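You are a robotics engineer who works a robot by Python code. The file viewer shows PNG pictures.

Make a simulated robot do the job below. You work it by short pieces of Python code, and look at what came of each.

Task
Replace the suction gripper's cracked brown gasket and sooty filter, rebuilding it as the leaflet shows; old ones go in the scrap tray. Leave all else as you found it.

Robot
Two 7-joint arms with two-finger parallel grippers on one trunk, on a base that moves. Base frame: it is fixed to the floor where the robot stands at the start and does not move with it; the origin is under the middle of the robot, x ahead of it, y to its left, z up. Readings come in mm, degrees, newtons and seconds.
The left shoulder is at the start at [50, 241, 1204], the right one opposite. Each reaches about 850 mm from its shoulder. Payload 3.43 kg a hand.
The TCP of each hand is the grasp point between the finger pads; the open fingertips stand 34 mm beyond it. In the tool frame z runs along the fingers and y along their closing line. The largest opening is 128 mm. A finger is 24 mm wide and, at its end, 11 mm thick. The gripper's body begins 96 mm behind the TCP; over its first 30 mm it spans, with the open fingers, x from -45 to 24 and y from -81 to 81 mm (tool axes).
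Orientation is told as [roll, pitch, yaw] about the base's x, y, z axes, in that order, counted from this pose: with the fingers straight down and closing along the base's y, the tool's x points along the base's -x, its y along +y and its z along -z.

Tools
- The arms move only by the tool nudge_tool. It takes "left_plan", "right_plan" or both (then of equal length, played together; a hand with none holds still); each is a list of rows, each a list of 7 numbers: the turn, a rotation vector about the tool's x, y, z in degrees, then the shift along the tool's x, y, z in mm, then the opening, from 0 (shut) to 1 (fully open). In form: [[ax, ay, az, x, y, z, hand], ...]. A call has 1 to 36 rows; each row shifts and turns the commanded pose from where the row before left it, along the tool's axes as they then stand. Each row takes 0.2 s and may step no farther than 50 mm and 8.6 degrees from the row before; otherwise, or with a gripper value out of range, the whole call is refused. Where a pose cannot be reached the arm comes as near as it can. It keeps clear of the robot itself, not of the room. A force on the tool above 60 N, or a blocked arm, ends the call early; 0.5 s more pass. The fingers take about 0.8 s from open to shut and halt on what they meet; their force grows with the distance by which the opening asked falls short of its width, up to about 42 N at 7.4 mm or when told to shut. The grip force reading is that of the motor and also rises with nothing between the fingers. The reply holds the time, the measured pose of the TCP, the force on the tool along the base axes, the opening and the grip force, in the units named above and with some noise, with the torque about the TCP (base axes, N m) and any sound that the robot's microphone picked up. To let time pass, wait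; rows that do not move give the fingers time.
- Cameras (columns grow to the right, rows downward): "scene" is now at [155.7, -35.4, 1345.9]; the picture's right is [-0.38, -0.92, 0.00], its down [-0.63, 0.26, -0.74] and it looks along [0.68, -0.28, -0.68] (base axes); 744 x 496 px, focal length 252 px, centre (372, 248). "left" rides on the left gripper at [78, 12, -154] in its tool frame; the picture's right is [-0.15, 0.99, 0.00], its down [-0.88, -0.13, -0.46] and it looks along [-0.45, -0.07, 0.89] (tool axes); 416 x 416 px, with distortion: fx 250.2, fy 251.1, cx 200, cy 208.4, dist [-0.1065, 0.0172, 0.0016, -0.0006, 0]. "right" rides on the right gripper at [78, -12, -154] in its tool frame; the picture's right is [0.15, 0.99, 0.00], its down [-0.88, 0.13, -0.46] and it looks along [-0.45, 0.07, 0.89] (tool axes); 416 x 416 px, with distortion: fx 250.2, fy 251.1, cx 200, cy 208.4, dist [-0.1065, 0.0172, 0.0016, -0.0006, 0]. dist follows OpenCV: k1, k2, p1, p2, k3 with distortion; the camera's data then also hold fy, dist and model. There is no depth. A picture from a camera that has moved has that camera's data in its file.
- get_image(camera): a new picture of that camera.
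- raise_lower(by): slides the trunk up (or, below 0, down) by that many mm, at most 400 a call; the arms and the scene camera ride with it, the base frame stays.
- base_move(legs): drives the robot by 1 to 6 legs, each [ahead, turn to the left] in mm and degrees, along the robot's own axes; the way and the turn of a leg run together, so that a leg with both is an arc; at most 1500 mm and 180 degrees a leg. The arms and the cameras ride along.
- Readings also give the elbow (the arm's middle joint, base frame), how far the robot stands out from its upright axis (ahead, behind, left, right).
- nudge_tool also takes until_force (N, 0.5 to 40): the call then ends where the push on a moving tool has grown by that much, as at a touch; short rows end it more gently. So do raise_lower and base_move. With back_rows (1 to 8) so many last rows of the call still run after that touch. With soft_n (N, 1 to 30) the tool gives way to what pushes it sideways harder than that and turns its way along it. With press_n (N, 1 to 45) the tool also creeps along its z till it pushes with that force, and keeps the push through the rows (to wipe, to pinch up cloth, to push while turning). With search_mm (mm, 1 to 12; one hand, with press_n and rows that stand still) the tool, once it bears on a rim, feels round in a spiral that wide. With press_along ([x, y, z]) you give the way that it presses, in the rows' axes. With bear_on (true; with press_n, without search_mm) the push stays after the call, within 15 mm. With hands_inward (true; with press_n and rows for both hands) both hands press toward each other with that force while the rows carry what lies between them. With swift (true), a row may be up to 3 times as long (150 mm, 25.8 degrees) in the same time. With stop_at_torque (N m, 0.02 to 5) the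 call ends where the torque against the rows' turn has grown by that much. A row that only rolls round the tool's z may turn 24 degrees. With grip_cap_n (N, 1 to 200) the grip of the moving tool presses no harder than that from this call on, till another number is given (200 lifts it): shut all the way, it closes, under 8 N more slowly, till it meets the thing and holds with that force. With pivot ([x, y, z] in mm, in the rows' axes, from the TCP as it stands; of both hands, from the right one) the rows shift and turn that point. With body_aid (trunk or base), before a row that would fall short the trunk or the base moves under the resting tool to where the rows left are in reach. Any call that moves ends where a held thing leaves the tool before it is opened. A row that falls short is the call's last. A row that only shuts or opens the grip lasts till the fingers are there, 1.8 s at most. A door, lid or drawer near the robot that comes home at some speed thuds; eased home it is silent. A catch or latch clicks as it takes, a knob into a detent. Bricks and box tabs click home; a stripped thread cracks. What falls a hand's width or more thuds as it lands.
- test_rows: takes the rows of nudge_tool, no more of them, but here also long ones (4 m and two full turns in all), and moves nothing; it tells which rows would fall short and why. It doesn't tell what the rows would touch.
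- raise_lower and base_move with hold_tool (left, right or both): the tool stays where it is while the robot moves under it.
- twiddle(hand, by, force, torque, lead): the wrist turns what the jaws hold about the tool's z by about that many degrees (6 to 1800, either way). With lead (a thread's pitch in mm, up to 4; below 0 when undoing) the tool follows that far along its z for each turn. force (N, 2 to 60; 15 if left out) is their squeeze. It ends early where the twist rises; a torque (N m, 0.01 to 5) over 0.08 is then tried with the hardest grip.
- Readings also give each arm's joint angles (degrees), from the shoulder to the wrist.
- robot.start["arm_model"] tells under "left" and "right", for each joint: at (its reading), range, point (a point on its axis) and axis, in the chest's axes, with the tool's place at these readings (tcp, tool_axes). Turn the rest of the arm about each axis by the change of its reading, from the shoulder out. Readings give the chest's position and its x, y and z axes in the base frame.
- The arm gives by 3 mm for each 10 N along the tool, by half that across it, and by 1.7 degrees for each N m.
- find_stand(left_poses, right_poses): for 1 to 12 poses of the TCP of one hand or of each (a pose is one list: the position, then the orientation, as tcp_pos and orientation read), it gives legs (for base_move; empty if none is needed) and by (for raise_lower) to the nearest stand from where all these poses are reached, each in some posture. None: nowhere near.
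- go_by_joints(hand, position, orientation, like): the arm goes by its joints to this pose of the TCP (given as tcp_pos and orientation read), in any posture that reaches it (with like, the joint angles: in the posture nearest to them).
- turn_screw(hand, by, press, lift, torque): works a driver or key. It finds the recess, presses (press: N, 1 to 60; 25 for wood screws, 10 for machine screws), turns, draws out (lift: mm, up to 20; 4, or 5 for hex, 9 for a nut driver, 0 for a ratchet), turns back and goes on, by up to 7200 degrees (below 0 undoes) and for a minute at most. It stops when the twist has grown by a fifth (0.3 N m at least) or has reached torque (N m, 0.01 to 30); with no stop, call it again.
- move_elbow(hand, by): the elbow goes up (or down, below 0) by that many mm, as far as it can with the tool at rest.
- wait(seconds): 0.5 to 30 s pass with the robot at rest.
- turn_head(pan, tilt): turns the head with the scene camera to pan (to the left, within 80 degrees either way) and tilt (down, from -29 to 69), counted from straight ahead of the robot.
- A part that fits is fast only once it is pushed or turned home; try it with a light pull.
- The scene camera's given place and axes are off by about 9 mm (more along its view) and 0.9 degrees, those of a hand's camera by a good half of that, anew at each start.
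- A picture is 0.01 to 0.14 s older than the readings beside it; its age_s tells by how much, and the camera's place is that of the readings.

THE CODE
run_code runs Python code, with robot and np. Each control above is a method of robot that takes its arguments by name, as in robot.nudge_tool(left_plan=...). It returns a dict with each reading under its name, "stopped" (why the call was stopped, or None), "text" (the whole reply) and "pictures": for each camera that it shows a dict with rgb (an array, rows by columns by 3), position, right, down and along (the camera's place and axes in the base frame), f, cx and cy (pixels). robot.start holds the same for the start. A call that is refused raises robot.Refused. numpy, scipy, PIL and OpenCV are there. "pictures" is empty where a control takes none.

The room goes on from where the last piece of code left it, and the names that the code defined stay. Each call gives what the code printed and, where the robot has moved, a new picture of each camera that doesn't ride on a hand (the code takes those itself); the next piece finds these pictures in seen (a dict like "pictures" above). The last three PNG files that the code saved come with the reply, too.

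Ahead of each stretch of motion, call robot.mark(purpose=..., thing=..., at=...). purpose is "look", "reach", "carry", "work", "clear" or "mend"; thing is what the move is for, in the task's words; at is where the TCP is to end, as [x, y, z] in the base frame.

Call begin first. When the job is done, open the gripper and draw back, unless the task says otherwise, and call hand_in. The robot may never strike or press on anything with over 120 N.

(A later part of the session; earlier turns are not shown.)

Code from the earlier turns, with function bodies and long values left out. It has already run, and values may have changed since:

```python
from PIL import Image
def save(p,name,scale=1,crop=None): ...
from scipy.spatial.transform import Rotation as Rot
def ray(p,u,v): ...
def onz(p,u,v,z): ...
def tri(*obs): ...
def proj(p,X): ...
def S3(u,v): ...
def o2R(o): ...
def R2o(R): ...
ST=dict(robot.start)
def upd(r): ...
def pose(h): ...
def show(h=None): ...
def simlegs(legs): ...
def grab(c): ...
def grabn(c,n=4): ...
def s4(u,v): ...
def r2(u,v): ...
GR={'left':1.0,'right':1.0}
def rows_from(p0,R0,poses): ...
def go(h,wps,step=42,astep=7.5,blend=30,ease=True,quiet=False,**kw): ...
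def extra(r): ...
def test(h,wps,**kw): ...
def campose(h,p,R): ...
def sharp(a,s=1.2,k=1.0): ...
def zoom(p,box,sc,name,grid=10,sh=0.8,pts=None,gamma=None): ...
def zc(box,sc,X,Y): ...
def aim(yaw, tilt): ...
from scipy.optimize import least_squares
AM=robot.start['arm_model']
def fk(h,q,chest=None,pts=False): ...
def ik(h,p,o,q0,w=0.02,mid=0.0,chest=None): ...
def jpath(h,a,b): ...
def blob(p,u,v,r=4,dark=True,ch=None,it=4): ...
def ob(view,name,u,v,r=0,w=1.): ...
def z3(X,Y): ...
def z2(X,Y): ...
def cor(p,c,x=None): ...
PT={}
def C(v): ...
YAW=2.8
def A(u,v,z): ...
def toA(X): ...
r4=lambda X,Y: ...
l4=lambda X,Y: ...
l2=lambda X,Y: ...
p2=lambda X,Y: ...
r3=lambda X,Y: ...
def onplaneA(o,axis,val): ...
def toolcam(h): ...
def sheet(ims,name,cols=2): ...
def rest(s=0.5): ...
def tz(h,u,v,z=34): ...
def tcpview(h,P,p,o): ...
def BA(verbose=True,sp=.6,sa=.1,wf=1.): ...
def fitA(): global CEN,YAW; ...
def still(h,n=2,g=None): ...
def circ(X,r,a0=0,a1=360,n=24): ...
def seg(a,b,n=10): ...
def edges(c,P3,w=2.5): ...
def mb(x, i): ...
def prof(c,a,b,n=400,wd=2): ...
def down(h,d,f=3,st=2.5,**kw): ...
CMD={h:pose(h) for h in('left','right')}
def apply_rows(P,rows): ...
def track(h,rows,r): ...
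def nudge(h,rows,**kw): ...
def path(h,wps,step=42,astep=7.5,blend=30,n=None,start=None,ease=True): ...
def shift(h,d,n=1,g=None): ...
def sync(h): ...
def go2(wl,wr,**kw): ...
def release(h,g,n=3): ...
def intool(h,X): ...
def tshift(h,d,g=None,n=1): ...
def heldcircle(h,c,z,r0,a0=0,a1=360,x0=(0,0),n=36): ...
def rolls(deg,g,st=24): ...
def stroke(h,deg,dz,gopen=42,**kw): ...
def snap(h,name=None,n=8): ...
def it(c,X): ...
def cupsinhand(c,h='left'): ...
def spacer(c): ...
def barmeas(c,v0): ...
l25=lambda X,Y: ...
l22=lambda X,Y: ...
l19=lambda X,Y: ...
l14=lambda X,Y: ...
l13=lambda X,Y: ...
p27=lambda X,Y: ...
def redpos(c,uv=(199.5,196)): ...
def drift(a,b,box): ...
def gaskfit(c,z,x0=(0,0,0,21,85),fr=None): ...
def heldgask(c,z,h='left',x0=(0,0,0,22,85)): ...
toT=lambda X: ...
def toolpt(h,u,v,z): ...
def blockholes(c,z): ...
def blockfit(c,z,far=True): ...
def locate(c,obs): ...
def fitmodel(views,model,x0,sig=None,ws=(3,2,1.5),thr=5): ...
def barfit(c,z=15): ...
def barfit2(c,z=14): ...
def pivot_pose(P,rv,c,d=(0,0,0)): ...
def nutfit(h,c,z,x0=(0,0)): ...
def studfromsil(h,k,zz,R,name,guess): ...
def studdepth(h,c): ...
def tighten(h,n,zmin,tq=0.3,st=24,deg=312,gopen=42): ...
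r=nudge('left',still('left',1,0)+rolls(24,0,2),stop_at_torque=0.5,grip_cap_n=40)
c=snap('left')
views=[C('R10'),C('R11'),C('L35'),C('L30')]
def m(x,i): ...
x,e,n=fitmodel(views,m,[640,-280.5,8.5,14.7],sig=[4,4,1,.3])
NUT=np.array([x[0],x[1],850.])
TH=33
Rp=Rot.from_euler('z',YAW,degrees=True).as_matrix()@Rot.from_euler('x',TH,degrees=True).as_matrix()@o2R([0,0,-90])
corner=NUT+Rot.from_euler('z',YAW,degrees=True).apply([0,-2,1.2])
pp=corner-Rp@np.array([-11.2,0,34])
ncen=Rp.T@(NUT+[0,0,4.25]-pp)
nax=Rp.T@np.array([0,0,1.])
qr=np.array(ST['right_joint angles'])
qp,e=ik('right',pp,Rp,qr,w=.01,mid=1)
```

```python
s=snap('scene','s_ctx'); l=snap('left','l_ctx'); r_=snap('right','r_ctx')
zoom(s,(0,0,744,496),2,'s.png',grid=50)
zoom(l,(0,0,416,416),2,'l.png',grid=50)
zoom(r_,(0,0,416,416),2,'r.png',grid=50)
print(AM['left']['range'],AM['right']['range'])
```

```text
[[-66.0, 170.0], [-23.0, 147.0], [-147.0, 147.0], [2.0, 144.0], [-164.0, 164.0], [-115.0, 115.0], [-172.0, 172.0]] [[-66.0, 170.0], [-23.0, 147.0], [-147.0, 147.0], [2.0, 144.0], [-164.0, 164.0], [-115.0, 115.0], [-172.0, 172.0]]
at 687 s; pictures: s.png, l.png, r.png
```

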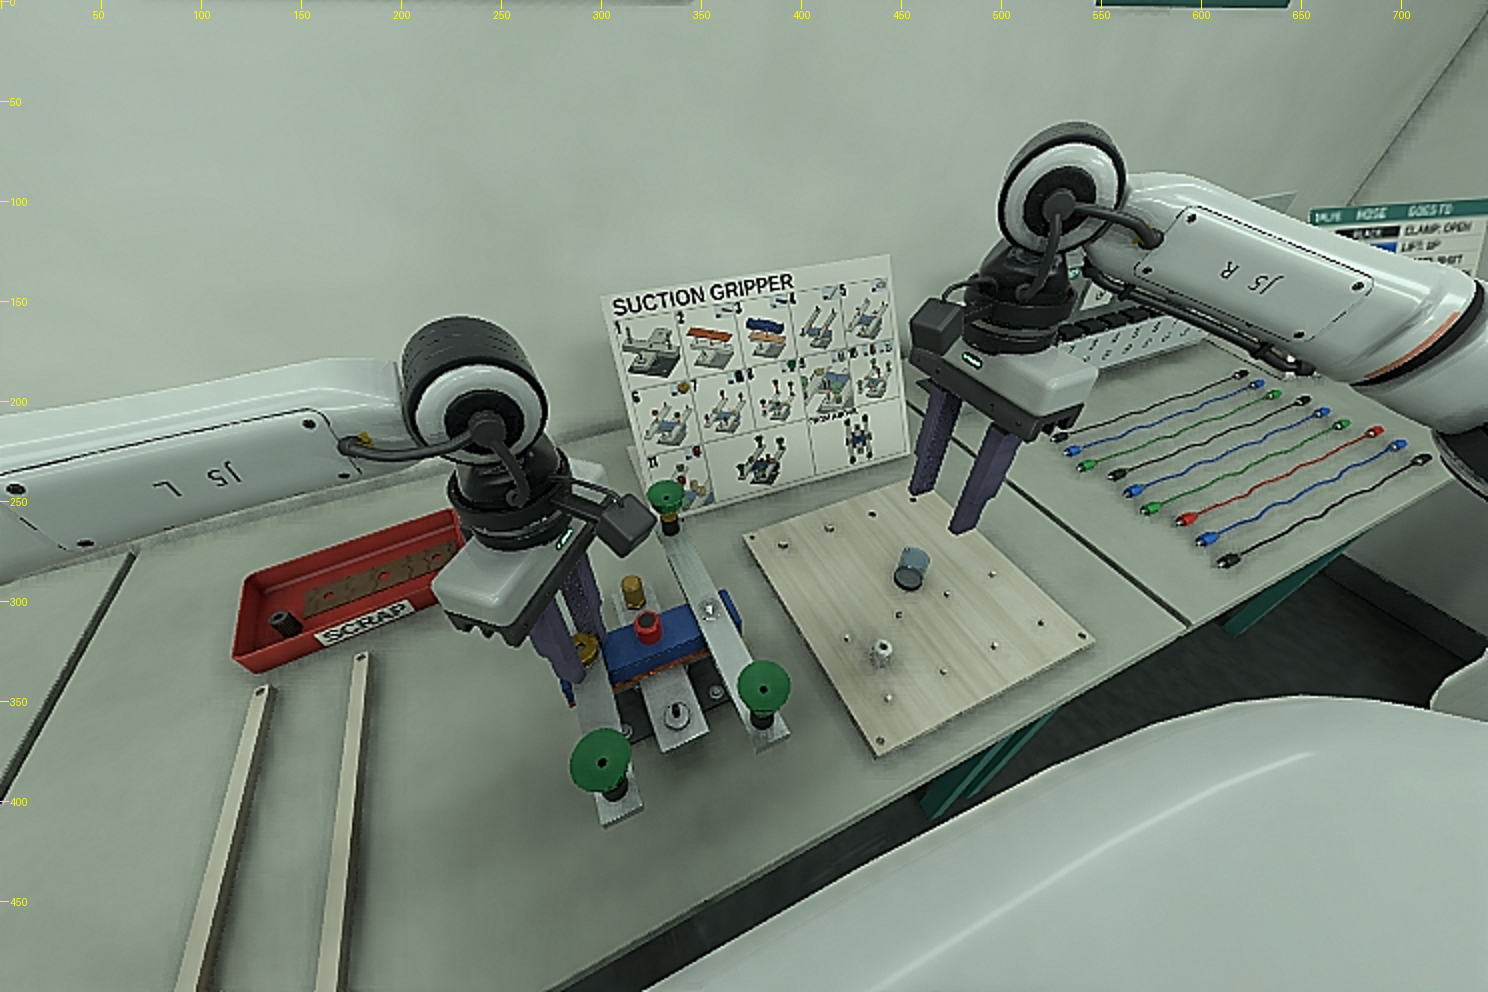

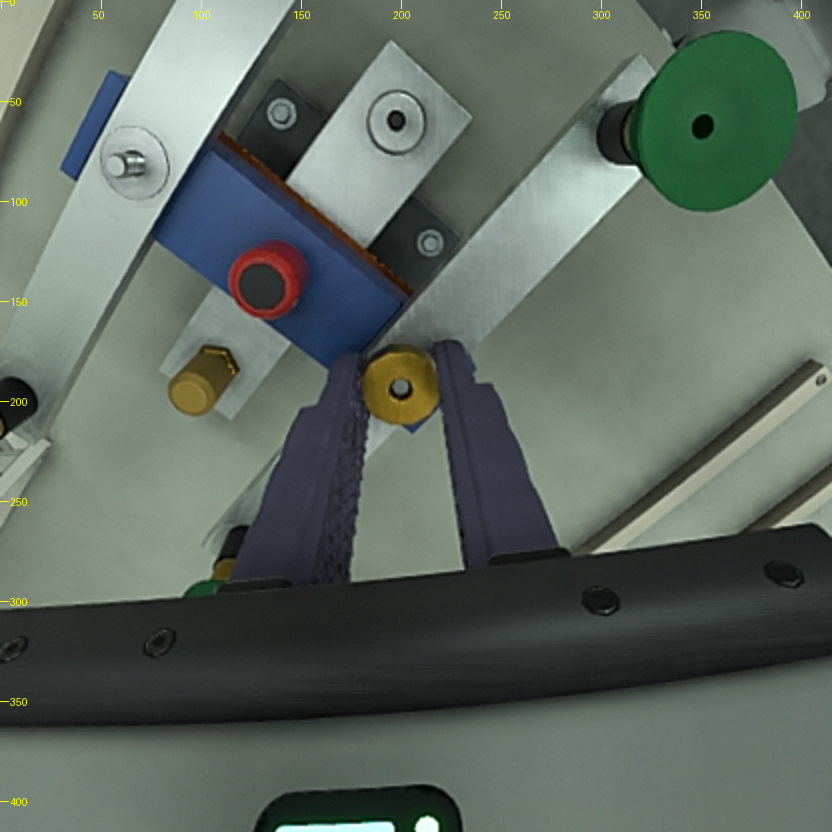

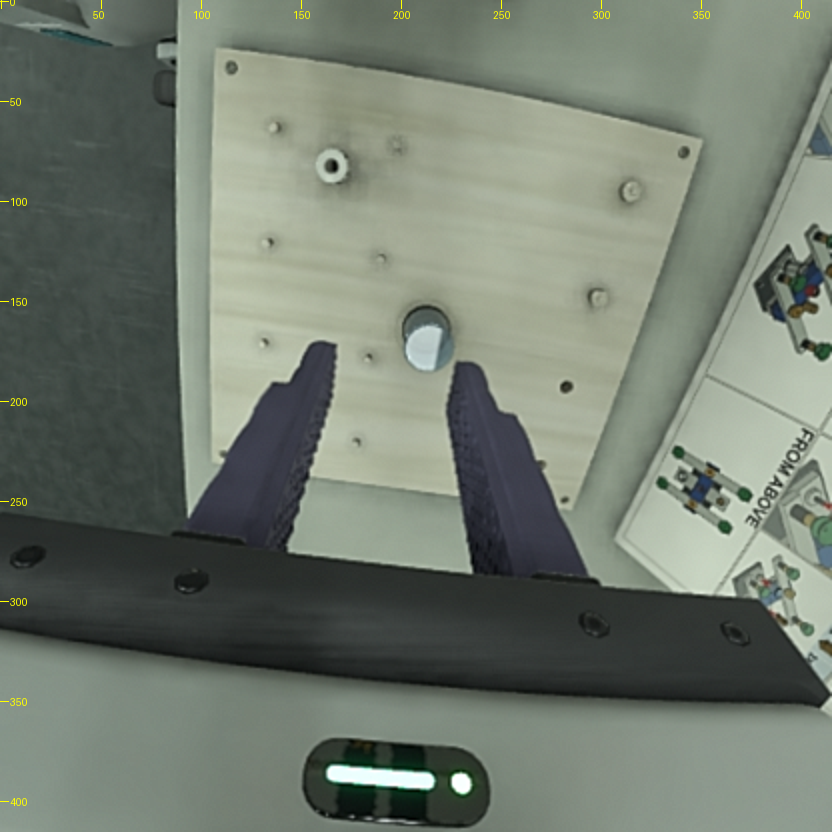

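```python
qR0=np.array([60,59,-75,110,-84,61,-49.]); qL0=np.array(ST['left_joints'] if 'left_joints' in ST else [94.4,13.9,-91.9,98,-86,89.1,-45.9])
print([k for k in ST.keys()])
rg=np.array(AM['left']['range'])
def leftfromright(pr,Rr,sgn,ncen=ncen,nax=nax,zf=19.5+4.25):
    zl=Rr@nax; yl=sgn*(Rr@np.array([-nax[2],0,nax[0]])); xl=np.cross(yl,zl)
    Rl=np.c_[xl,yl,zl]; return pr+Rr@ncen-zl*zf,Rl
qLs,_=ik('left',np.array([640,-257,1060.]),[0,0,60],qL0)
qRs,_=ik('right',np.array([640,-380,1080.]),[0,33,-87],qR0)
print(qLs.round(),qRs.round())
res=[]
rng=np.random.default_rng(0)
W=np.array([1,1,1,1,.6,.6,.25])
for trial in range(24):
    sgn=[1,-1][trial%2]
    x0=np.r_[qRs+rng.normal(0,25,7),qLs+rng.normal(0,25,7)]
    x0[6]=rng.uniform(-150,150);x0[13]=rng.uniform(-150,150)
    lo=np.r_[rg[:,0],rg[:,0]]+14;hi=np.r_[rg[:,1],rg[:,1]]-14
    x0=np.clip(x0,lo+1,hi-1)
    def f(x):
        pr,Rr,Pr=fk('right',x[:7],pts=True);pl,Rl,Pl=fk('left',x[7:],pts=True)
        a,b=leftfromright(pr,Rr,sgn)
        pen=[max(0,1110-pr[2]),max(0,pr[0]-680),max(0,540-pr[0]),max(0,1100-Pr[5][2]),max(0,1100-Pl[5][2]),max(0,1020-Pr[3][2]),max(0,1020-Pl[3][2]),max(0,pr[2]-1220)]
        return np.r_[a-pl,5*Rot.from_matrix(b.T@Rl).as_rotvec(degrees=True),pen,.05*W*(x[:7]-qRs),.05*W*(x[7:]-qLs)]
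    s_=least_squares(f,x0,bounds=(lo,hi),max_nfev=80)
    res.append((s_.cost,sgn,s_.x,np.linalg.norm(s_.fun[:6])))
res.sort(key=lambda t:t[0])
for c_,sg,x,e in res[:10]:
    pr,Rr=fk('right',x[:7]);pl,Rl=fk('left',x[7:])
    print(round(c_,1),sg,round(e,2),'qR',x[:7].round(),'qL',x[7:].round(),'p',pr.round(),'zr',Rr[:,2].round(2),'xr',Rr[:,0].round(2),'zl',Rl[:,2].round(2),'xl',Rl[:,0].round(2))
```

```text
['stopped', 'text', 'clock', 'left_tcp_pos', 'left_orientation', 'left_force', 'left_wrist_torque', 'left_finger_gap', 'left_gripper_force', 'left_joint angles', 'left_elbow', 'right_tcp_pos', 'right_orientation', 'right_force', 'right_wrist_torque', 'right_finger_gap', 'right_gripper_force', 'right_joint angles', 'right_elbow', 'trunk travel left (down, up)', 'robot x, y, heading', 'stands out', 'chest position', 'chest axes', 'head pan, tilt', 'pictures', 'arm_model', "right joints allow a turn about the tool's z of", "left joints allow a turn about the tool's z of", 'left_mean force', 'right_mean force', 'stopped in row 4 (right hand)', 'stopped in row 3 (right hand)', 'fingers rolled', 'strokes', 'stopped in row 9 (right hand)', 'stopped in row 7 (right hand)', 'heard', 'stopped in row 10 (right hand)', 'stopped in row 5 (right hand)', 'stopped in row 7 (left hand)', 'stopped in row 8 (left hand)', 'stopped in row 9 (left hand)', 'stopped in row 11 (left hand)', 'stopped in row 6 (left hand)', 'stopped in row 12 (left hand)', 'stopped in row 5 (left hand)', 'stopped in row 19 (left hand)', 'stopped in row 16 (left hand)', 'stopped in row 4 (left hand)']
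[102.  -9. -86.  72. -80.  95. -40.] [ 78.  70. -61. 109. -62.  87. -50.]
5.3 1 0.01 qR [ 67.  76. -65.  89.   3.  76.  77.] qL [ 104.    2.  -71.   77.  -77.   63. -111.] p [ 680. -399. 1220.] zr [0.01 0.99 0.15] xr [ 0.23  0.15 -0.96] zl [ 0.12 -0.75 -0.65] xl [-0.97  0.04 -0.23]
5.5 1 0.11 qR [ 70.  77. -62.  83.  -6.  83.  87.] qL [ 102.    1.  -74.   78.  -76.   51. -109.] p [ 677. -437. 1220.] zr [0.01 1.   0.  ] xr [ 0.19  0.   -0.98] zl [ 0.1  -0.84 -0.54] xl [-0.98  0.01 -0.19]
5.5 1 0.01 qR [ 63.  75. -68.  90.  12.  89.  67.] qL [113.  -6. -69.  85. -91.  75. -84.] p [ 628. -408. 1220.] zr [-0.21  0.93  0.32] xr [ 0.26  0.36 -0.89] zl [ 0.31 -0.58 -0.75] xl [-0.94 -0.1  -0.32]
5.5 -1 0.19 qR [ 75.  93. -66.  93. -13.  68.  70.] qL [ 92.  -6. -72.  65. -61.  42.  19.] p [ 680. -492. 1220.] zr [ 0.36  0.92 -0.16] xr [ 0.47 -0.33 -0.82] zl [-0.05 -0.95 -0.31] xl [ 0.8  -0.22  0.56]
5.7 -1 0.01 qR [  84.   70.  -51.  122.  -62.   64. -158.] qL [ 80.   9. -72.  55. -12.  86.  34.] p [ 639. -281. 1220.] zr [ 0.29  0.78 -0.56] xr [-0.69 -0.24 -0.69] zl [-0.62 -0.78  0.1 ] xl [ 0.67 -0.58 -0.46]
5.7 1 0.02 qR [  77.   71.  -54.  111.  -40.   62. -158.] qL [  78.    9.  -69.   56.  -15.   84. -114.] p [ 649. -292. 1220.] zr [ 0.1   0.92 -0.39] xr [-0.93 -0.06 -0.37] zl [-0.58 -0.8   0.12] xl [-0.37  0.39  0.84]
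5.7 1 0.15 qR [ 63.  72. -68.  92.  12.  95.  61.] qL [117.  -9. -68.  93. -98.  85. -67.] p [ 594. -390. 1215.] zr [-0.37  0.86  0.36] xr [ 0.27  0.47 -0.84] zl [ 0.46 -0.46 -0.76] xl [-0.89 -0.22 -0.41]
5.7 -1 0.07 qR [ 72.  81. -62.  99. -14.  64. 100.] qL [ 95.  10. -72.  77. -57.  54.  49.] p [ 680. -383. 1220.] zr [ 0.16  0.98 -0.12] xr [ 0.08 -0.13 -0.99] zl [-0.09 -0.89 -0.44] xl [ 0.98 -0.15  0.1 ]
5.8 -1 0.07 qR [ 64.  78. -57.  94.  -5.  70.  86.] qL [100.   6. -70.  78. -71.  58.  63.] p [ 680. -394. 1220.] zr [0.08 1.   0.04] xr [ 0.19  0.03 -0.98] zl [ 0.04 -0.82 -0.57] xl [ 0.98 -0.08  0.18]
6.4 -1 0.2 qR [  79.   70.  -50.  104.  -42.   78. -152.] qL [ 72.   4. -69.  56. -10.  78.  61.] p [ 642. -333. 1220.] zr [ 0.02  0.86 -0.51] xr [-0.96 -0.12 -0.25] zl [-0.54 -0.79  0.29] xl [ 0.28 -0.5  -0.82]
at 687 s; pictures: none, as the robot has not moved
```

```python
Rh=np.c_[[0,0,-1.],[-1.,0,0],[0,1.,0]]
print(np.linalg.det(Rh),R2o(Rh))
for ph in ([660,-390,1180],[650,-380,1150],[640,-370,1120],[640,-400,1150]):
    ph=np.array(ph,float)
    qr,e1=ik('right',ph,Rh,np.array([64,78,-57,94,-5,70,86.]))
    pl,Rl=leftfromright(ph,Rh,-1)
    ql,e2=ik('left',pl,Rl,np.array([100,6,-70,78,-71,58,63.]))
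    print(ph,qr.round(),round(e1,2),pl.round(),R2o(Rl).round(),ql.round(),round(e2,2))
ph=np.array([650,-380,1150.]);pl,Rl=leftfromright(ph,Rh,-1)
plw=pl-Rl[:,2]*90
test('left',[((634.2,-137.3,1050),None,42),(plw,Rl,50)])
ppre=pp-Rp[:,2]*70
test('right',[((640,-400,1010),Rp,40),(ppre,Rp,40),(pp,Rp,40)])
```

```text
solution.py:74: UserWarning: Gimbal lock detected. Setting third angle to zero since it is not possible to uniquely determine all angles.
1.0 [ 90. -90.   0.]
[ 660. -390. 1180.] [ 61.  79. -61.  94.  -6.  74.  92.] 0.0 [ 660. -338. 1201.] [ 57.   0. 180.] [ 95.  10. -73.  87. -72.  52.  75.] 0.0
[ 650. -380. 1150.] [ 58.  80. -62.  97.  -5.  72.  86.] 0.0 [ 650. -328. 1171.] [ 57.   0. 180.] [ 92.  13. -75.  93. -75.  49.  76.] 0.01
[ 640. -370. 1120.] [ 54.  80. -64. 100.  -4.  70.  81.] 0.0 [ 640. -318. 1141.] [ 57.   0. 180.] [ 90.  16. -77.  98. -78.  46.  78.] 0.01
[ 640. -400. 1150.] [ 57.  83. -63.  97.  -3.  75.  85.] 0.0 [ 640. -348. 1171.] [ 57.   0. 180.] [ 93.  10. -76.  92. -77.  48.  79.] 0.01
21 rows: every row is in reach
10 rows: every row is in reach
at 687 s; pictures: scene
```

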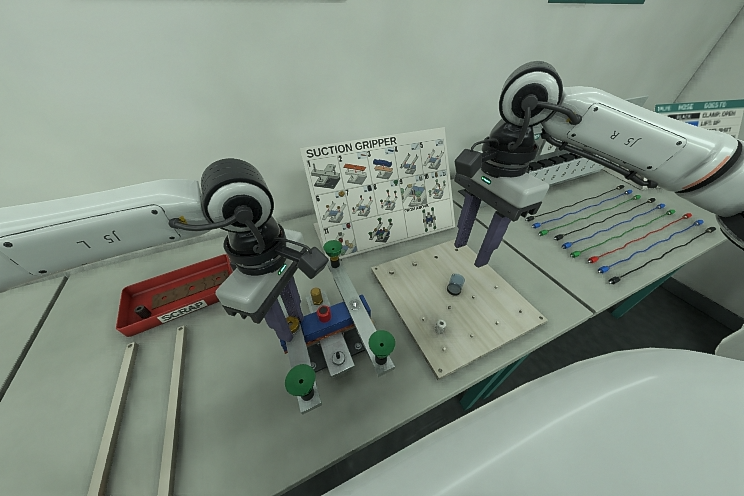

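```python
robot.mark(purpose='clear',thing='left thumb nut',at=[634,-137,1050])
r=release('left',42); show('left')
robot.mark(purpose='mend',thing='fallen thumb nut',at=[float(v) for v in ppre])
r=go2([((634.2,-137.3,1050),None,42),(plw,Rl,50)],[((640,-400,1010),Rp,40),(ppre,Rp,40)])
c=snap('right','r_pre')
zoom(c,(100,80,300,280),5,'r.png',grid=20,pts=np.array([proj(c,NUT+[0,0,z]) for z in (0,8.5,14)]))
```

```text
left p [634.2, -137.4, 982.8] o [0.2, -0.5, 51.6] F [-0.4, -0.4, -0.2] T [0.01, -0.01, -0.01] gap 42.0 gf 0.0 q [94.4, 13.9, -91.9, 98.0, -86.0, 89.1, -45.9]
t 687.2 stopped None base [226.5, -151.6, 1.2] chest [228.4, -150.2, 1201.8]
left p [650.6, -253.3, 1219.1] o [57.2, -0.1, -179.6] F [0.0, 0.3, -0.6] T [0.02, -0.01, -0.02] gap 50.0 gf 0.1 q [104.9, 26.4, -82.3, 98.2, -55.3, 47.6, 67.6]
right p [644.9, -331.0, 944.8] o [-0.1, 33.0, -87.1] F [0.2, -0.5, -0.4] T [0.0, -0.02, -0.03] gap 39.9 gf 0.1 q [68.2, 65.6, -75.0, 111.2, -74.4, 66.9, -52.6]
t 691.9 stopped None base [226.5, -151.6, 1.2] chest [227.5, -150.6, 1203.8]
  > left joints allow a turn about the tool's z of: [250.0, -180.0]
  > right joints allow a turn about the tool's z of: [230.0, -120.0]
at 692 s; pictures: scene, r.png
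```

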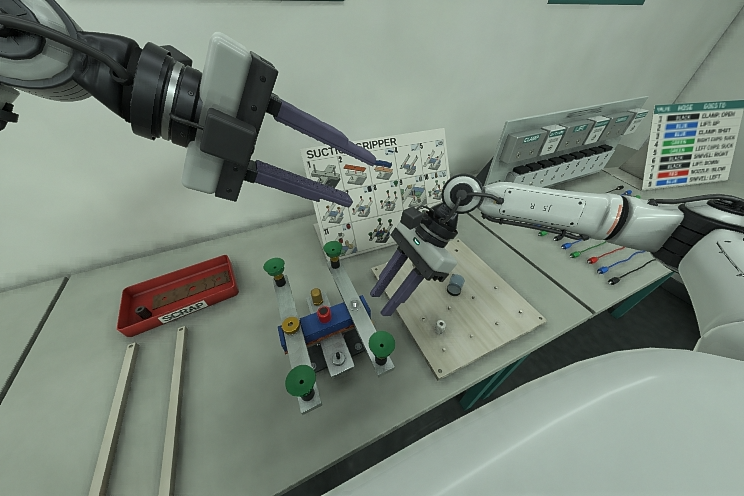

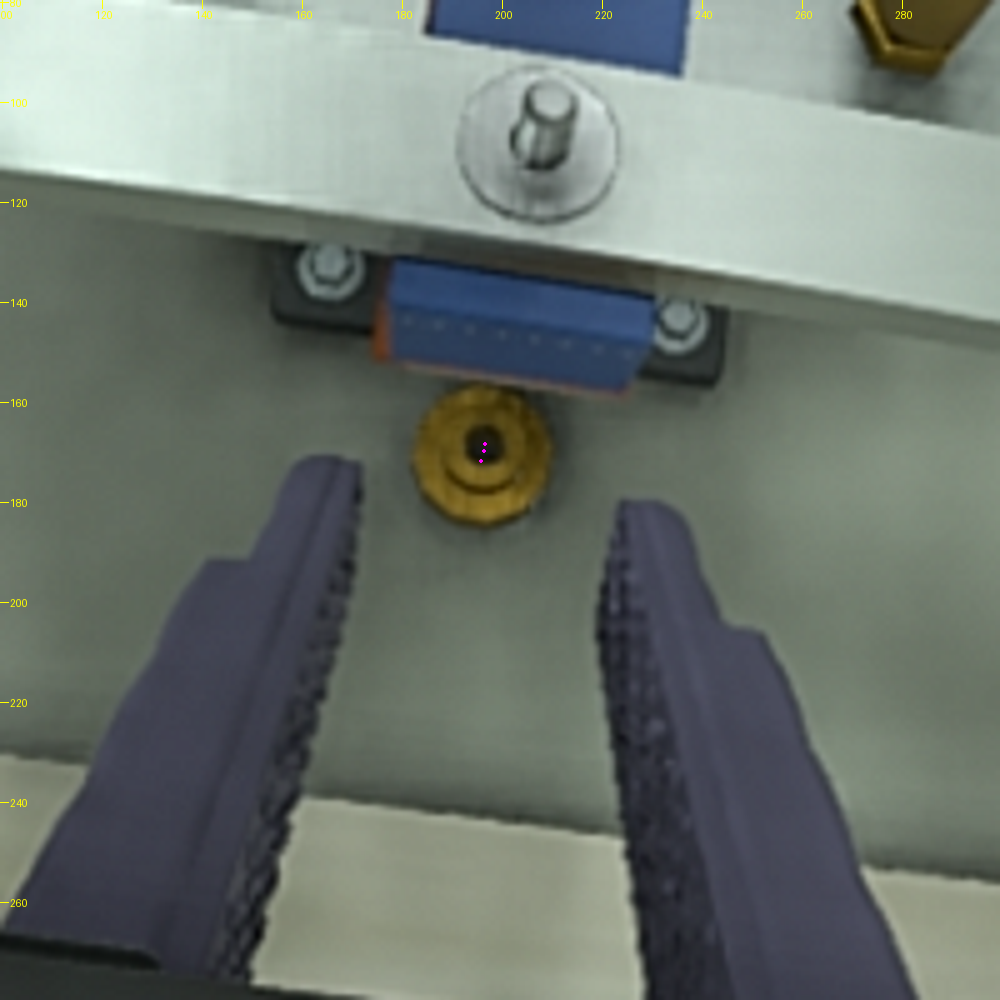

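```python
x,_e=fitmodel([c],lambda x,i:[circ([x[0],x[1],858.5],x[2],0,360,36)],[NUT[0],NUT[1],14.7],sig=[3,3,1])[:2]
print('disc',x,_e)
uv=blob(c,*proj(c,NUT+[0,0,14]),6);print(uv,onz(c,*uv,864))
for uv,z in [((178,152.5),904),((225,158),904),((178,142),935),((230,148),935)]:
    print(uv,onz(c,*uv,z).round(1),toA(onz(c,*uv,z)))
zoom(c,(170,145,222,197),16,'r.png',grid=5,pts=np.array([proj(c,p) for p in circ([x[0],x[1],858.5],x[2],0,360,36)]))
s=snap('scene');zoom(s,(290,140,460,330),6,'s.png',grid=20)
l=snap('left');zoom(l,(0,0,416,416),2,'l.png',grid=50)
```

```text
disc [ 641.124 -281.25    14.459] 0.11
(np.float64(196.51), np.float64(168.34)) [ 641.13802471 -280.94833084  864.        ]
(178, 152.5) [ 622.1 -281.   904. ] [-19.  -82.4 904. ]
(225, 158) [ 663.8 -277.6  904. ] [ 22.8 -81.  904. ]
(178, 142) [ 622.9 -283.   935. ] [-18.3 -84.4 935. ]
(230, 148) [ 662.6 -279.6  935. ] [ 21.5 -82.9 935. ]
at 692 s; pictures: r.png, s.png, l.png
```

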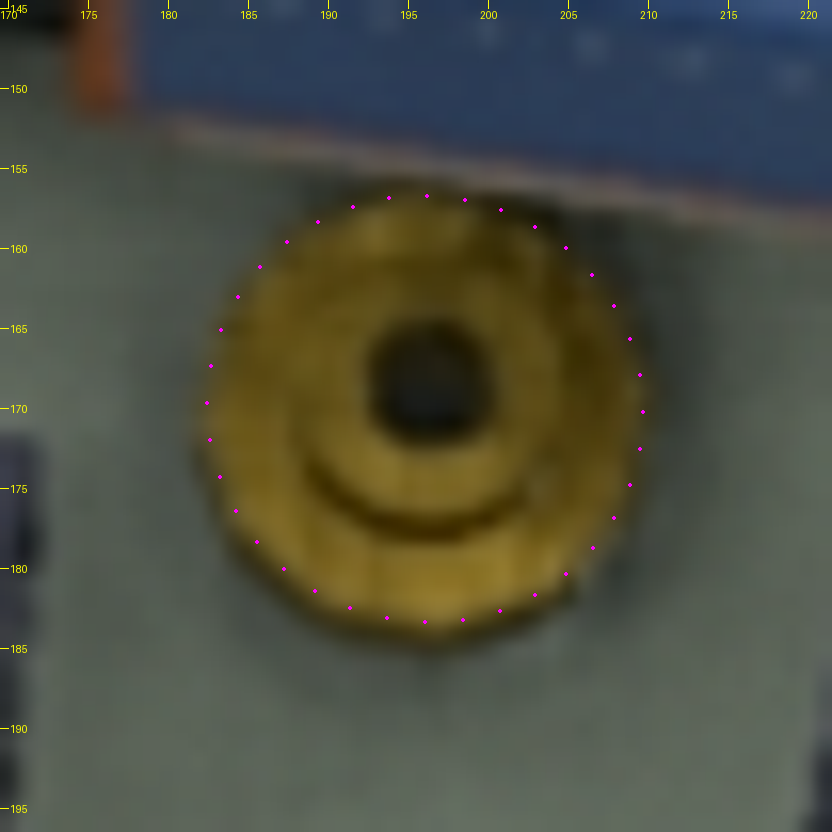

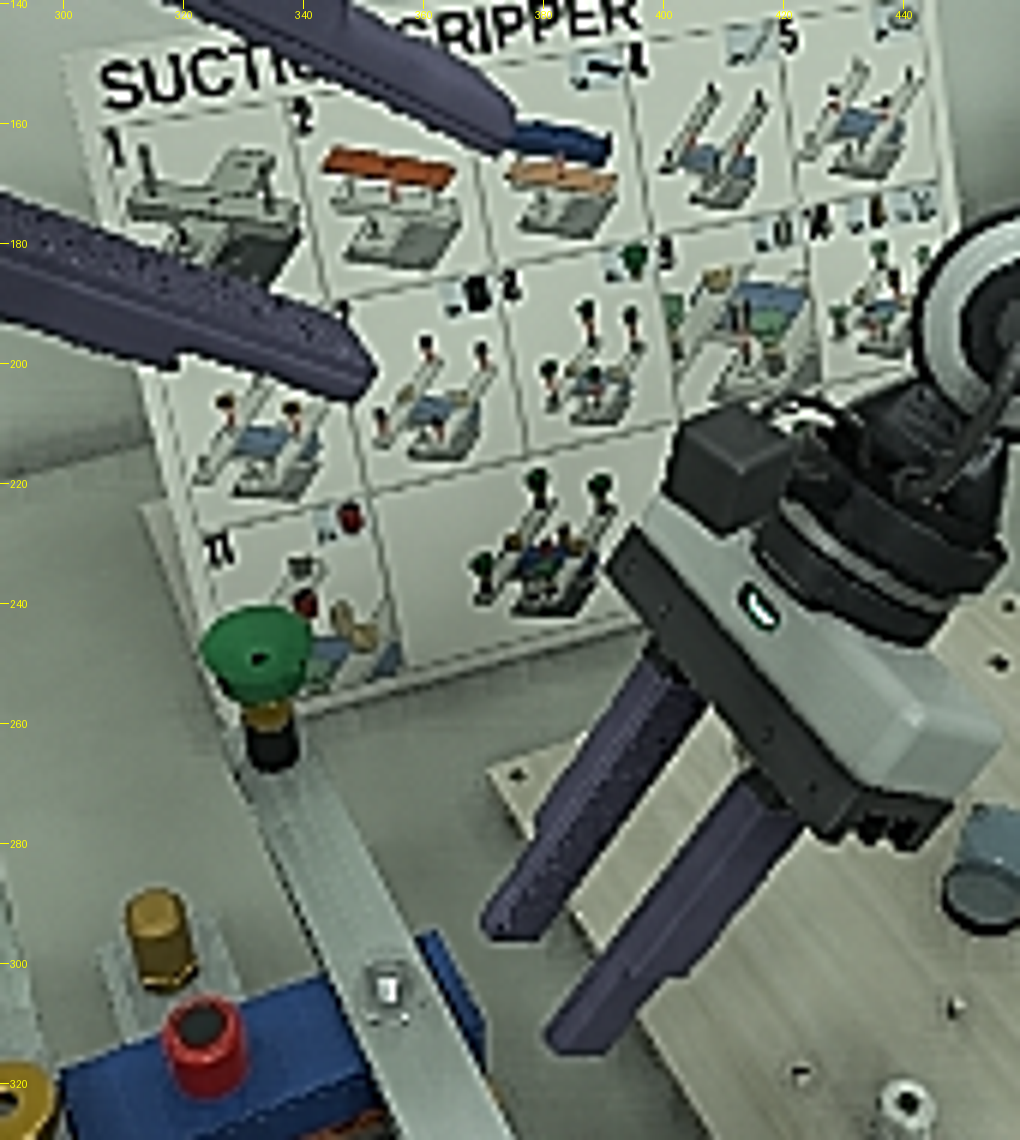

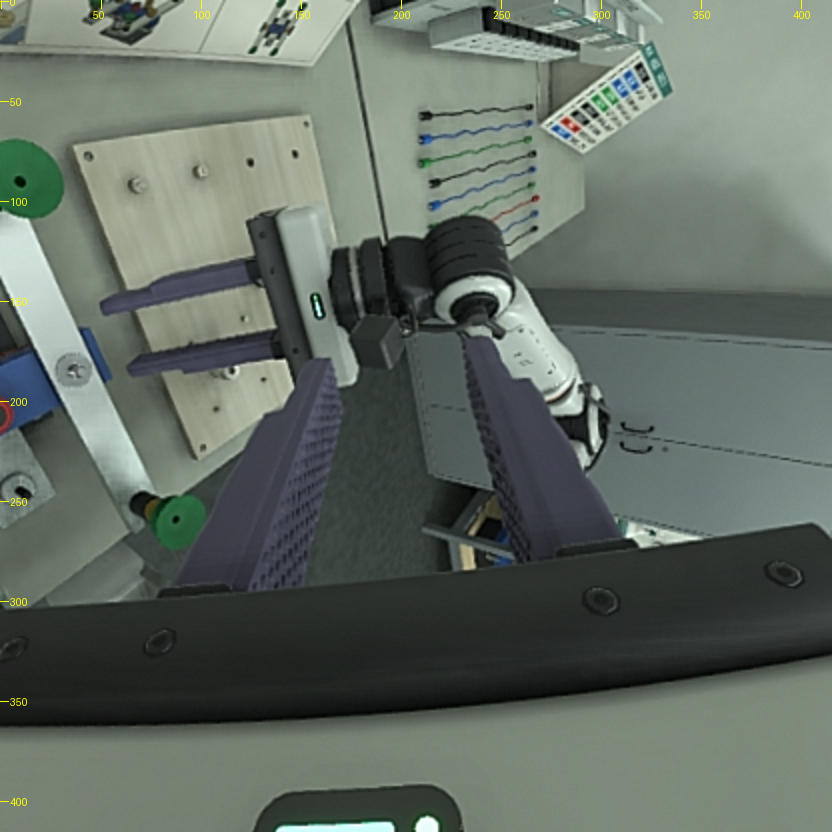

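```python
pp2=pp+np.array([-0.8,-0.2,0])
robot.mark(purpose='mend',thing='fallen thumb nut',at=[float(v) for v in pp2])
r=go('right',[(pp2-Rp[:,2]*7,Rp,40)],step=25)
r=nudge('right',tshift('right',[0,0,12],n=6),until_force=2.5);show('right');extra(r)
c=snap('right','r_at')
t=toolcam('right');t['rgb']=c['rgb']
zoom(c,(140,120,260,240),8,'r.png',grid=10,pts=np.array([proj(c,NUT+[0,0,z]) for z in (0,8.5,14)]+[proj(t,[x,y,34]) for x in(-12,12) for y in (-20,20)]))
```

```text
right p [641.0, -295.9, 890.2] o [0.0, 33.0, -87.1] F [-0.4, 0.8, -0.1] T [-0.01, 0.01, 0.03] gap 39.9 gf 0.0 q [66.4, 60.2, -81.7, 110.2, -80.4, 59.1, -49.7]
t 693.2 stopped None base [226.5, -151.6, 1.2] chest [227.9, -151.5, 1199.4]
  > right joints allow a turn about the tool's z of: [220.0, -120.0]
right p [640.9, -292.7, 885.0] o [0.0, 33.0, -87.1] F [-0.5, -0.3, 1.2] T [0.0, 0.0, 0.0] gap 39.9 gf 0.1 q [65.7, 59.5, -81.9, 110.2, -81.4, 58.4, -49.2]
t 694.8 stopped stopped in row 5 (right hand): the force on the tool changed by as much as was asked; the commanded pose now lies on the row's line, as far along as the tool got base [226.5, -151.6, 1.2] chest [227.9, -151.5, 1199.5]
  > right joints allow a turn about the tool's z of: [220.0, -120.0]
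  > stopped in row 5 (right hand): the force on the tool changed by as much as was asked; the commanded pose now lies on the row's line, as far along as the tool got
at 695 s; pictures: scene, r.png
```

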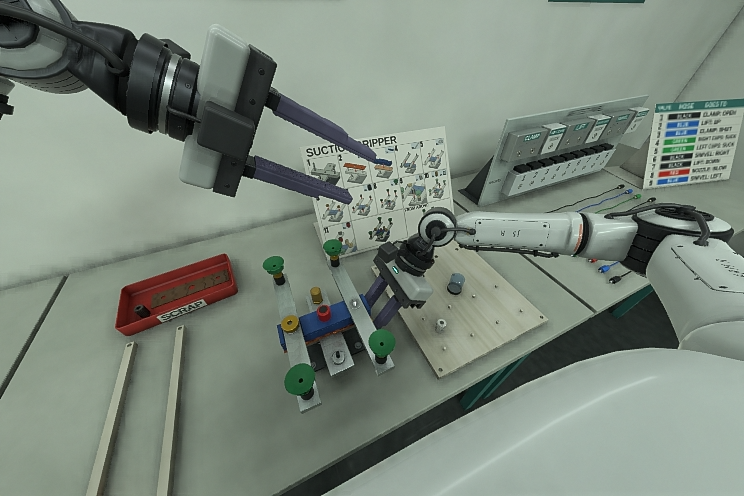

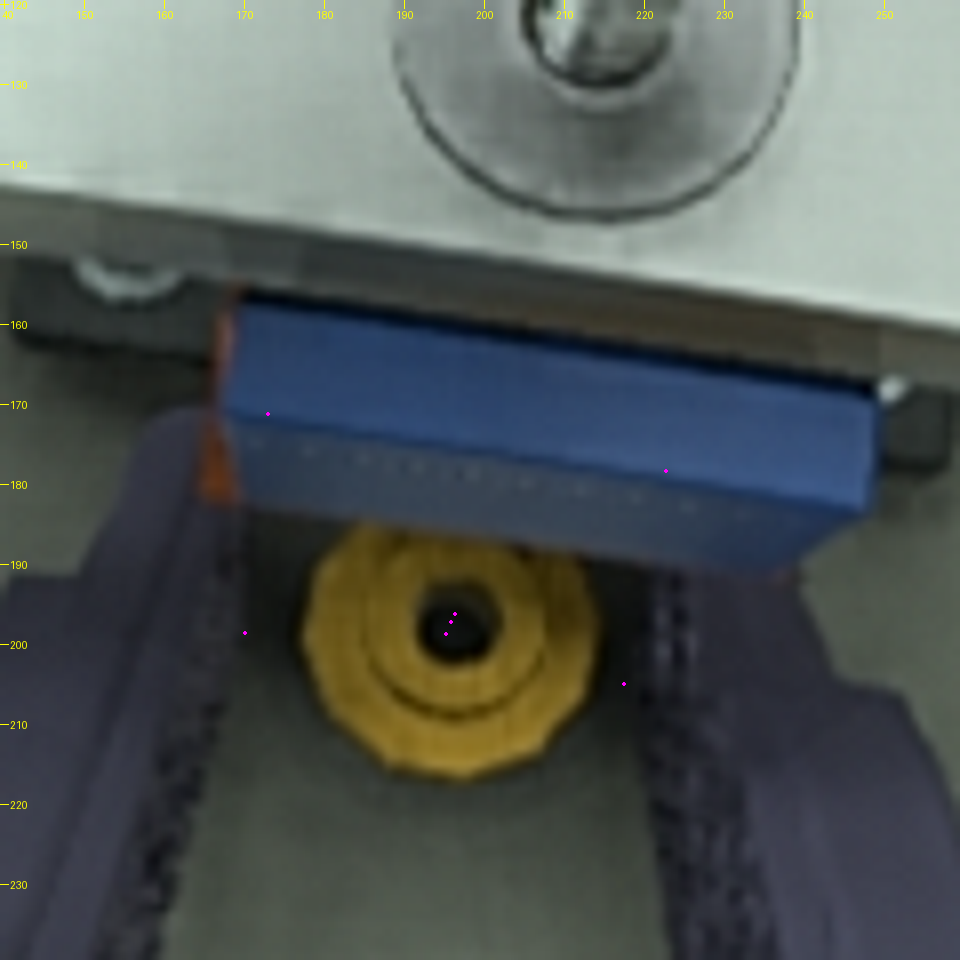

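```python
robot.mark(purpose='mend',thing='fallen thumb nut',at=[641,-292.5,885.3])
r=nudge('right',shift('right',[0.2,0,0.3])+still('right',1,0),grip_cap_n=15);show('right');extra(r)
c=snap('right','r_grip')
t=toolcam('right');t['rgb']=c['rgb']
zoom(c,(150,150,250,250),9,'r.png',grid=10,pts=np.array([proj(t,[x,y,34]) for x in(-12,12) for y in (-14.5,14.5)]))
```

```text
right p [641.2, -292.7, 885.8] o [0.0, 32.9, -87.0] F [-1.0, -0.1, 0.7] T [0.01, 0.03, 0.02] gap 28.7 gf 12.3 q [65.8, 59.6, -81.9, 110.2, -81.4, 58.5, -49.2]
t 696.2 stopped None base [226.5, -151.6, 1.2] chest [227.9, -151.5, 1199.5]
  > right joints allow a turn about the tool's z of: [220.0, -120.0]
at 696 s; pictures: scene, r.png
```

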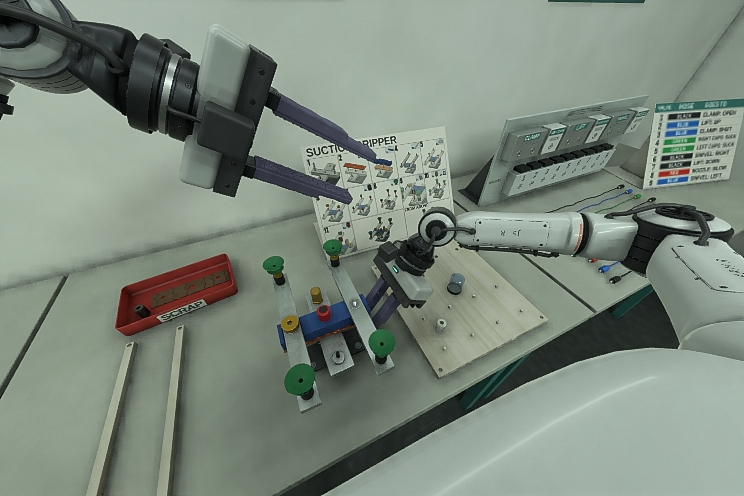

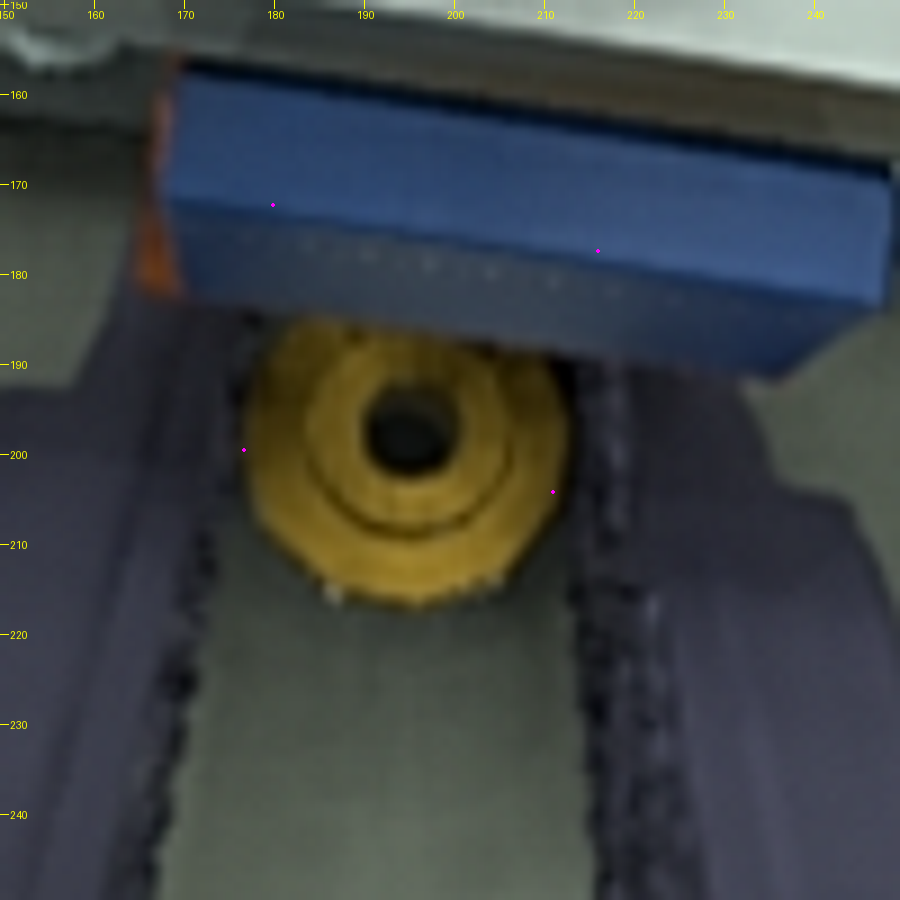

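```python
robot.mark(purpose='mend',thing='fallen thumb nut',at=[642,-322,897])
p0=CMD['right'][0]
r=go('right',[(p0+[0.5,-12,4],None,0),(p0+[1.3,-30,12],None,0)],step=8)
c=snap('right','r_out')
t=toolcam('right');t['rgb']=c['rgb']
zoom(c,(150,150,250,250),9,'r.png',grid=10,pts=np.array([proj(t,[x,y,34]) for x in(-12,12) for y in (-14.5,14.5)]))
```

```text
right p [640.1, -321.5, 898.4] o [0.0, 32.9, -87.0] F [0.0, -0.3, -1.2] T [0.01, -0.01, -0.01] gap 28.7 gf 12.4 q [66.0, 63.9, -80.1, 110.0, -77.5, 60.8, -53.9]
t 697.8 stopped None base [226.5, -151.6, 1.2] chest [227.9, -151.5, 1199.5]
  > right joints allow a turn about the tool's z of: [230.0, -120.0]
at 698 s; pictures: scene, r.png
```

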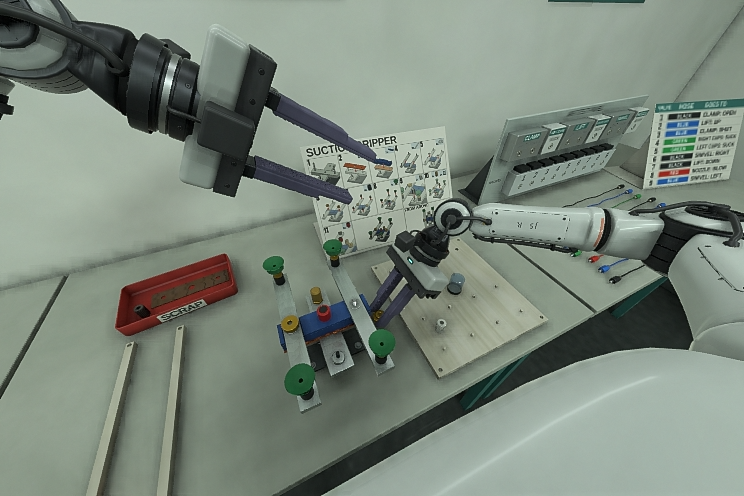

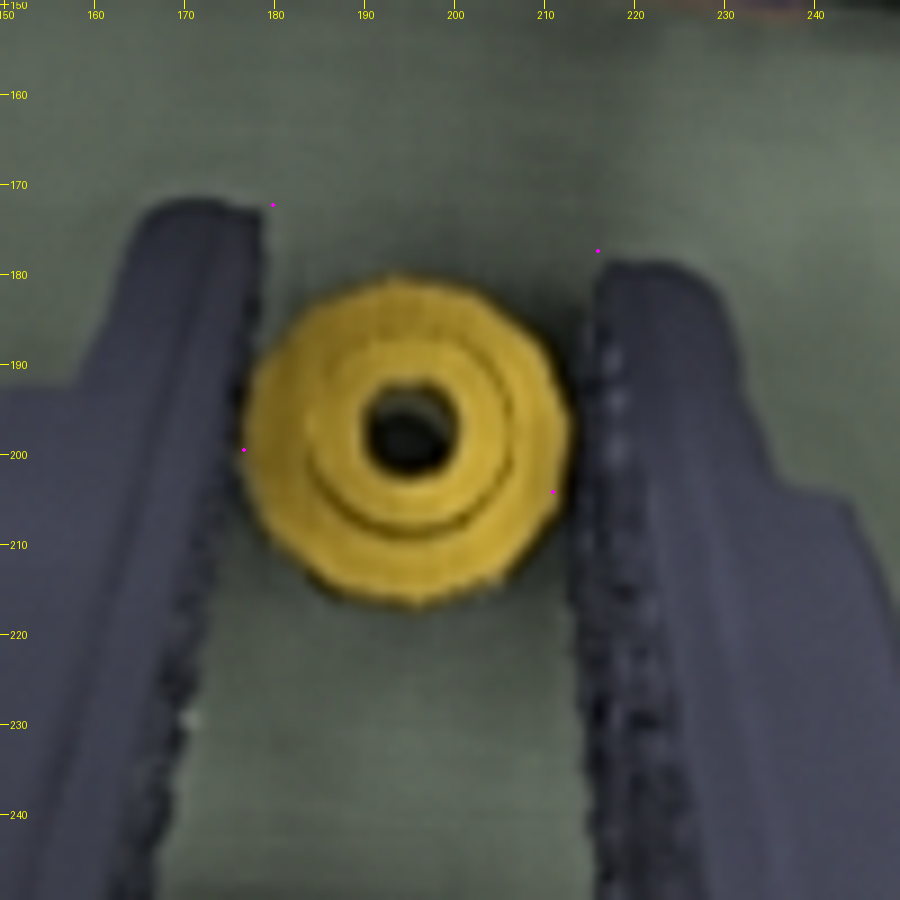

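```python
def Rpr(pitch,roll,yaw=-90): return o2R([0,pitch,yaw])@Rot.from_euler('z',roll,degrees=True).as_matrix()
print(np.round(Rpr(90,180)-Rh,3).max())
ph=np.array([645,-390,1095.]);pl,Rl=leftfromright(ph,Rh,-1)
wr=[((642,-372,960),Rpr(43,25,-88),0),((644,-395,1045),Rpr(68,105,-89),0),(ph,Rh,0)]
wl=[(pl-Rl[:,2]*55,Rl,46)]
test('right',wr);test('left',wl)
q=np.array(ST['right_joint angles'])
for w in wr:
    q,e=ik('right',np.array(w[0],float),w[1],q);P=fk('right',q,pts=True)[2];print(q.round(),round(e,2),'elbow',P[3].round(),'wrist',P[5].round())
q,e=ik('left',pl,Rl,np.array(ST['left_joint angles']));P=fk('left',q,pts=True)[2];print(q.round(),e,P[3].round(),P[5].round())
```

```text
-0.0
27 rows: every row is in reach
4 rows: every row is in reach
[ 67.  74. -76. 107. -58.  65. -45.] 0.0 elbow [ 388. -682. 1165.] wrist [ 648. -533. 1133.]
[ 69.  80. -78.  98. -25.  70.  14.] 0.01 elbow [ 361. -692. 1177.] wrist [ 648. -614. 1133.]
[ 68.  80. -84.  95.  -1.  74.  75.] 0.01 elbow [ 362. -691. 1174.] wrist [ 645. -626. 1095.]
[ 99.  14. -92.  95. -66.  34.  71.] 0.004355704169965725 [ 573.  152. 1246.] [ 645. -140. 1244.]
at 698 s; pictures: scene
```

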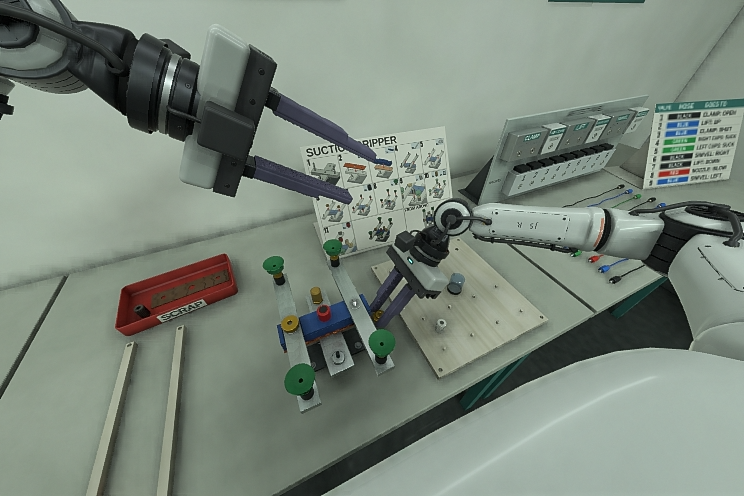

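```python
robot.mark(purpose='mend',thing='fallen thumb nut (turn it hub down)',at=[645,-390,1095])
r=go2(wl,wr,step=30,astep=7)
c=snap('right','r_ho');l=snap('left','l_ho')
sheet_=Image.new('RGB',(1600,800))
sheet_.paste(zoom(c,(100,100,300,300),4,None,grid=20),(0,0));sheet_.paste(zoom(l,(100,60,300,260),4,None,grid=20),(800,0));sheet_.save('r.png')
```

```text
left p [646.6, -290.5, 1144.7] o [57.1, 0.0, -179.7] F [-0.2, 0.4, 0.4] T [0.04, -0.04, -0.02] gap 46.6 gf 0.1 q [100.1, 21.7, -88.9, 100.3, -63.0, 37.7, 69.8]
right p [644.7, -390.4, 1095.4] o [-12.2, -89.8, 102.3] F [-1.1, -0.3, -1.7] T [-0.01, 0.0, 0.0] gap 28.7 gf 12.9 q [65.3, 79.8, -80.6, 94.6, -1.6, 73.9, 74.9]
t 704.2 stopped None base [226.5, -151.6, 1.2] chest [229.0, -150.1, 1201.7]
  > left joints allow a turn about the tool's z of: [250.0, -190.0]
  > right joints allow a turn about the tool's z of: [100.0, -250.0]
at 704 s; pictures: scene, r.png
```

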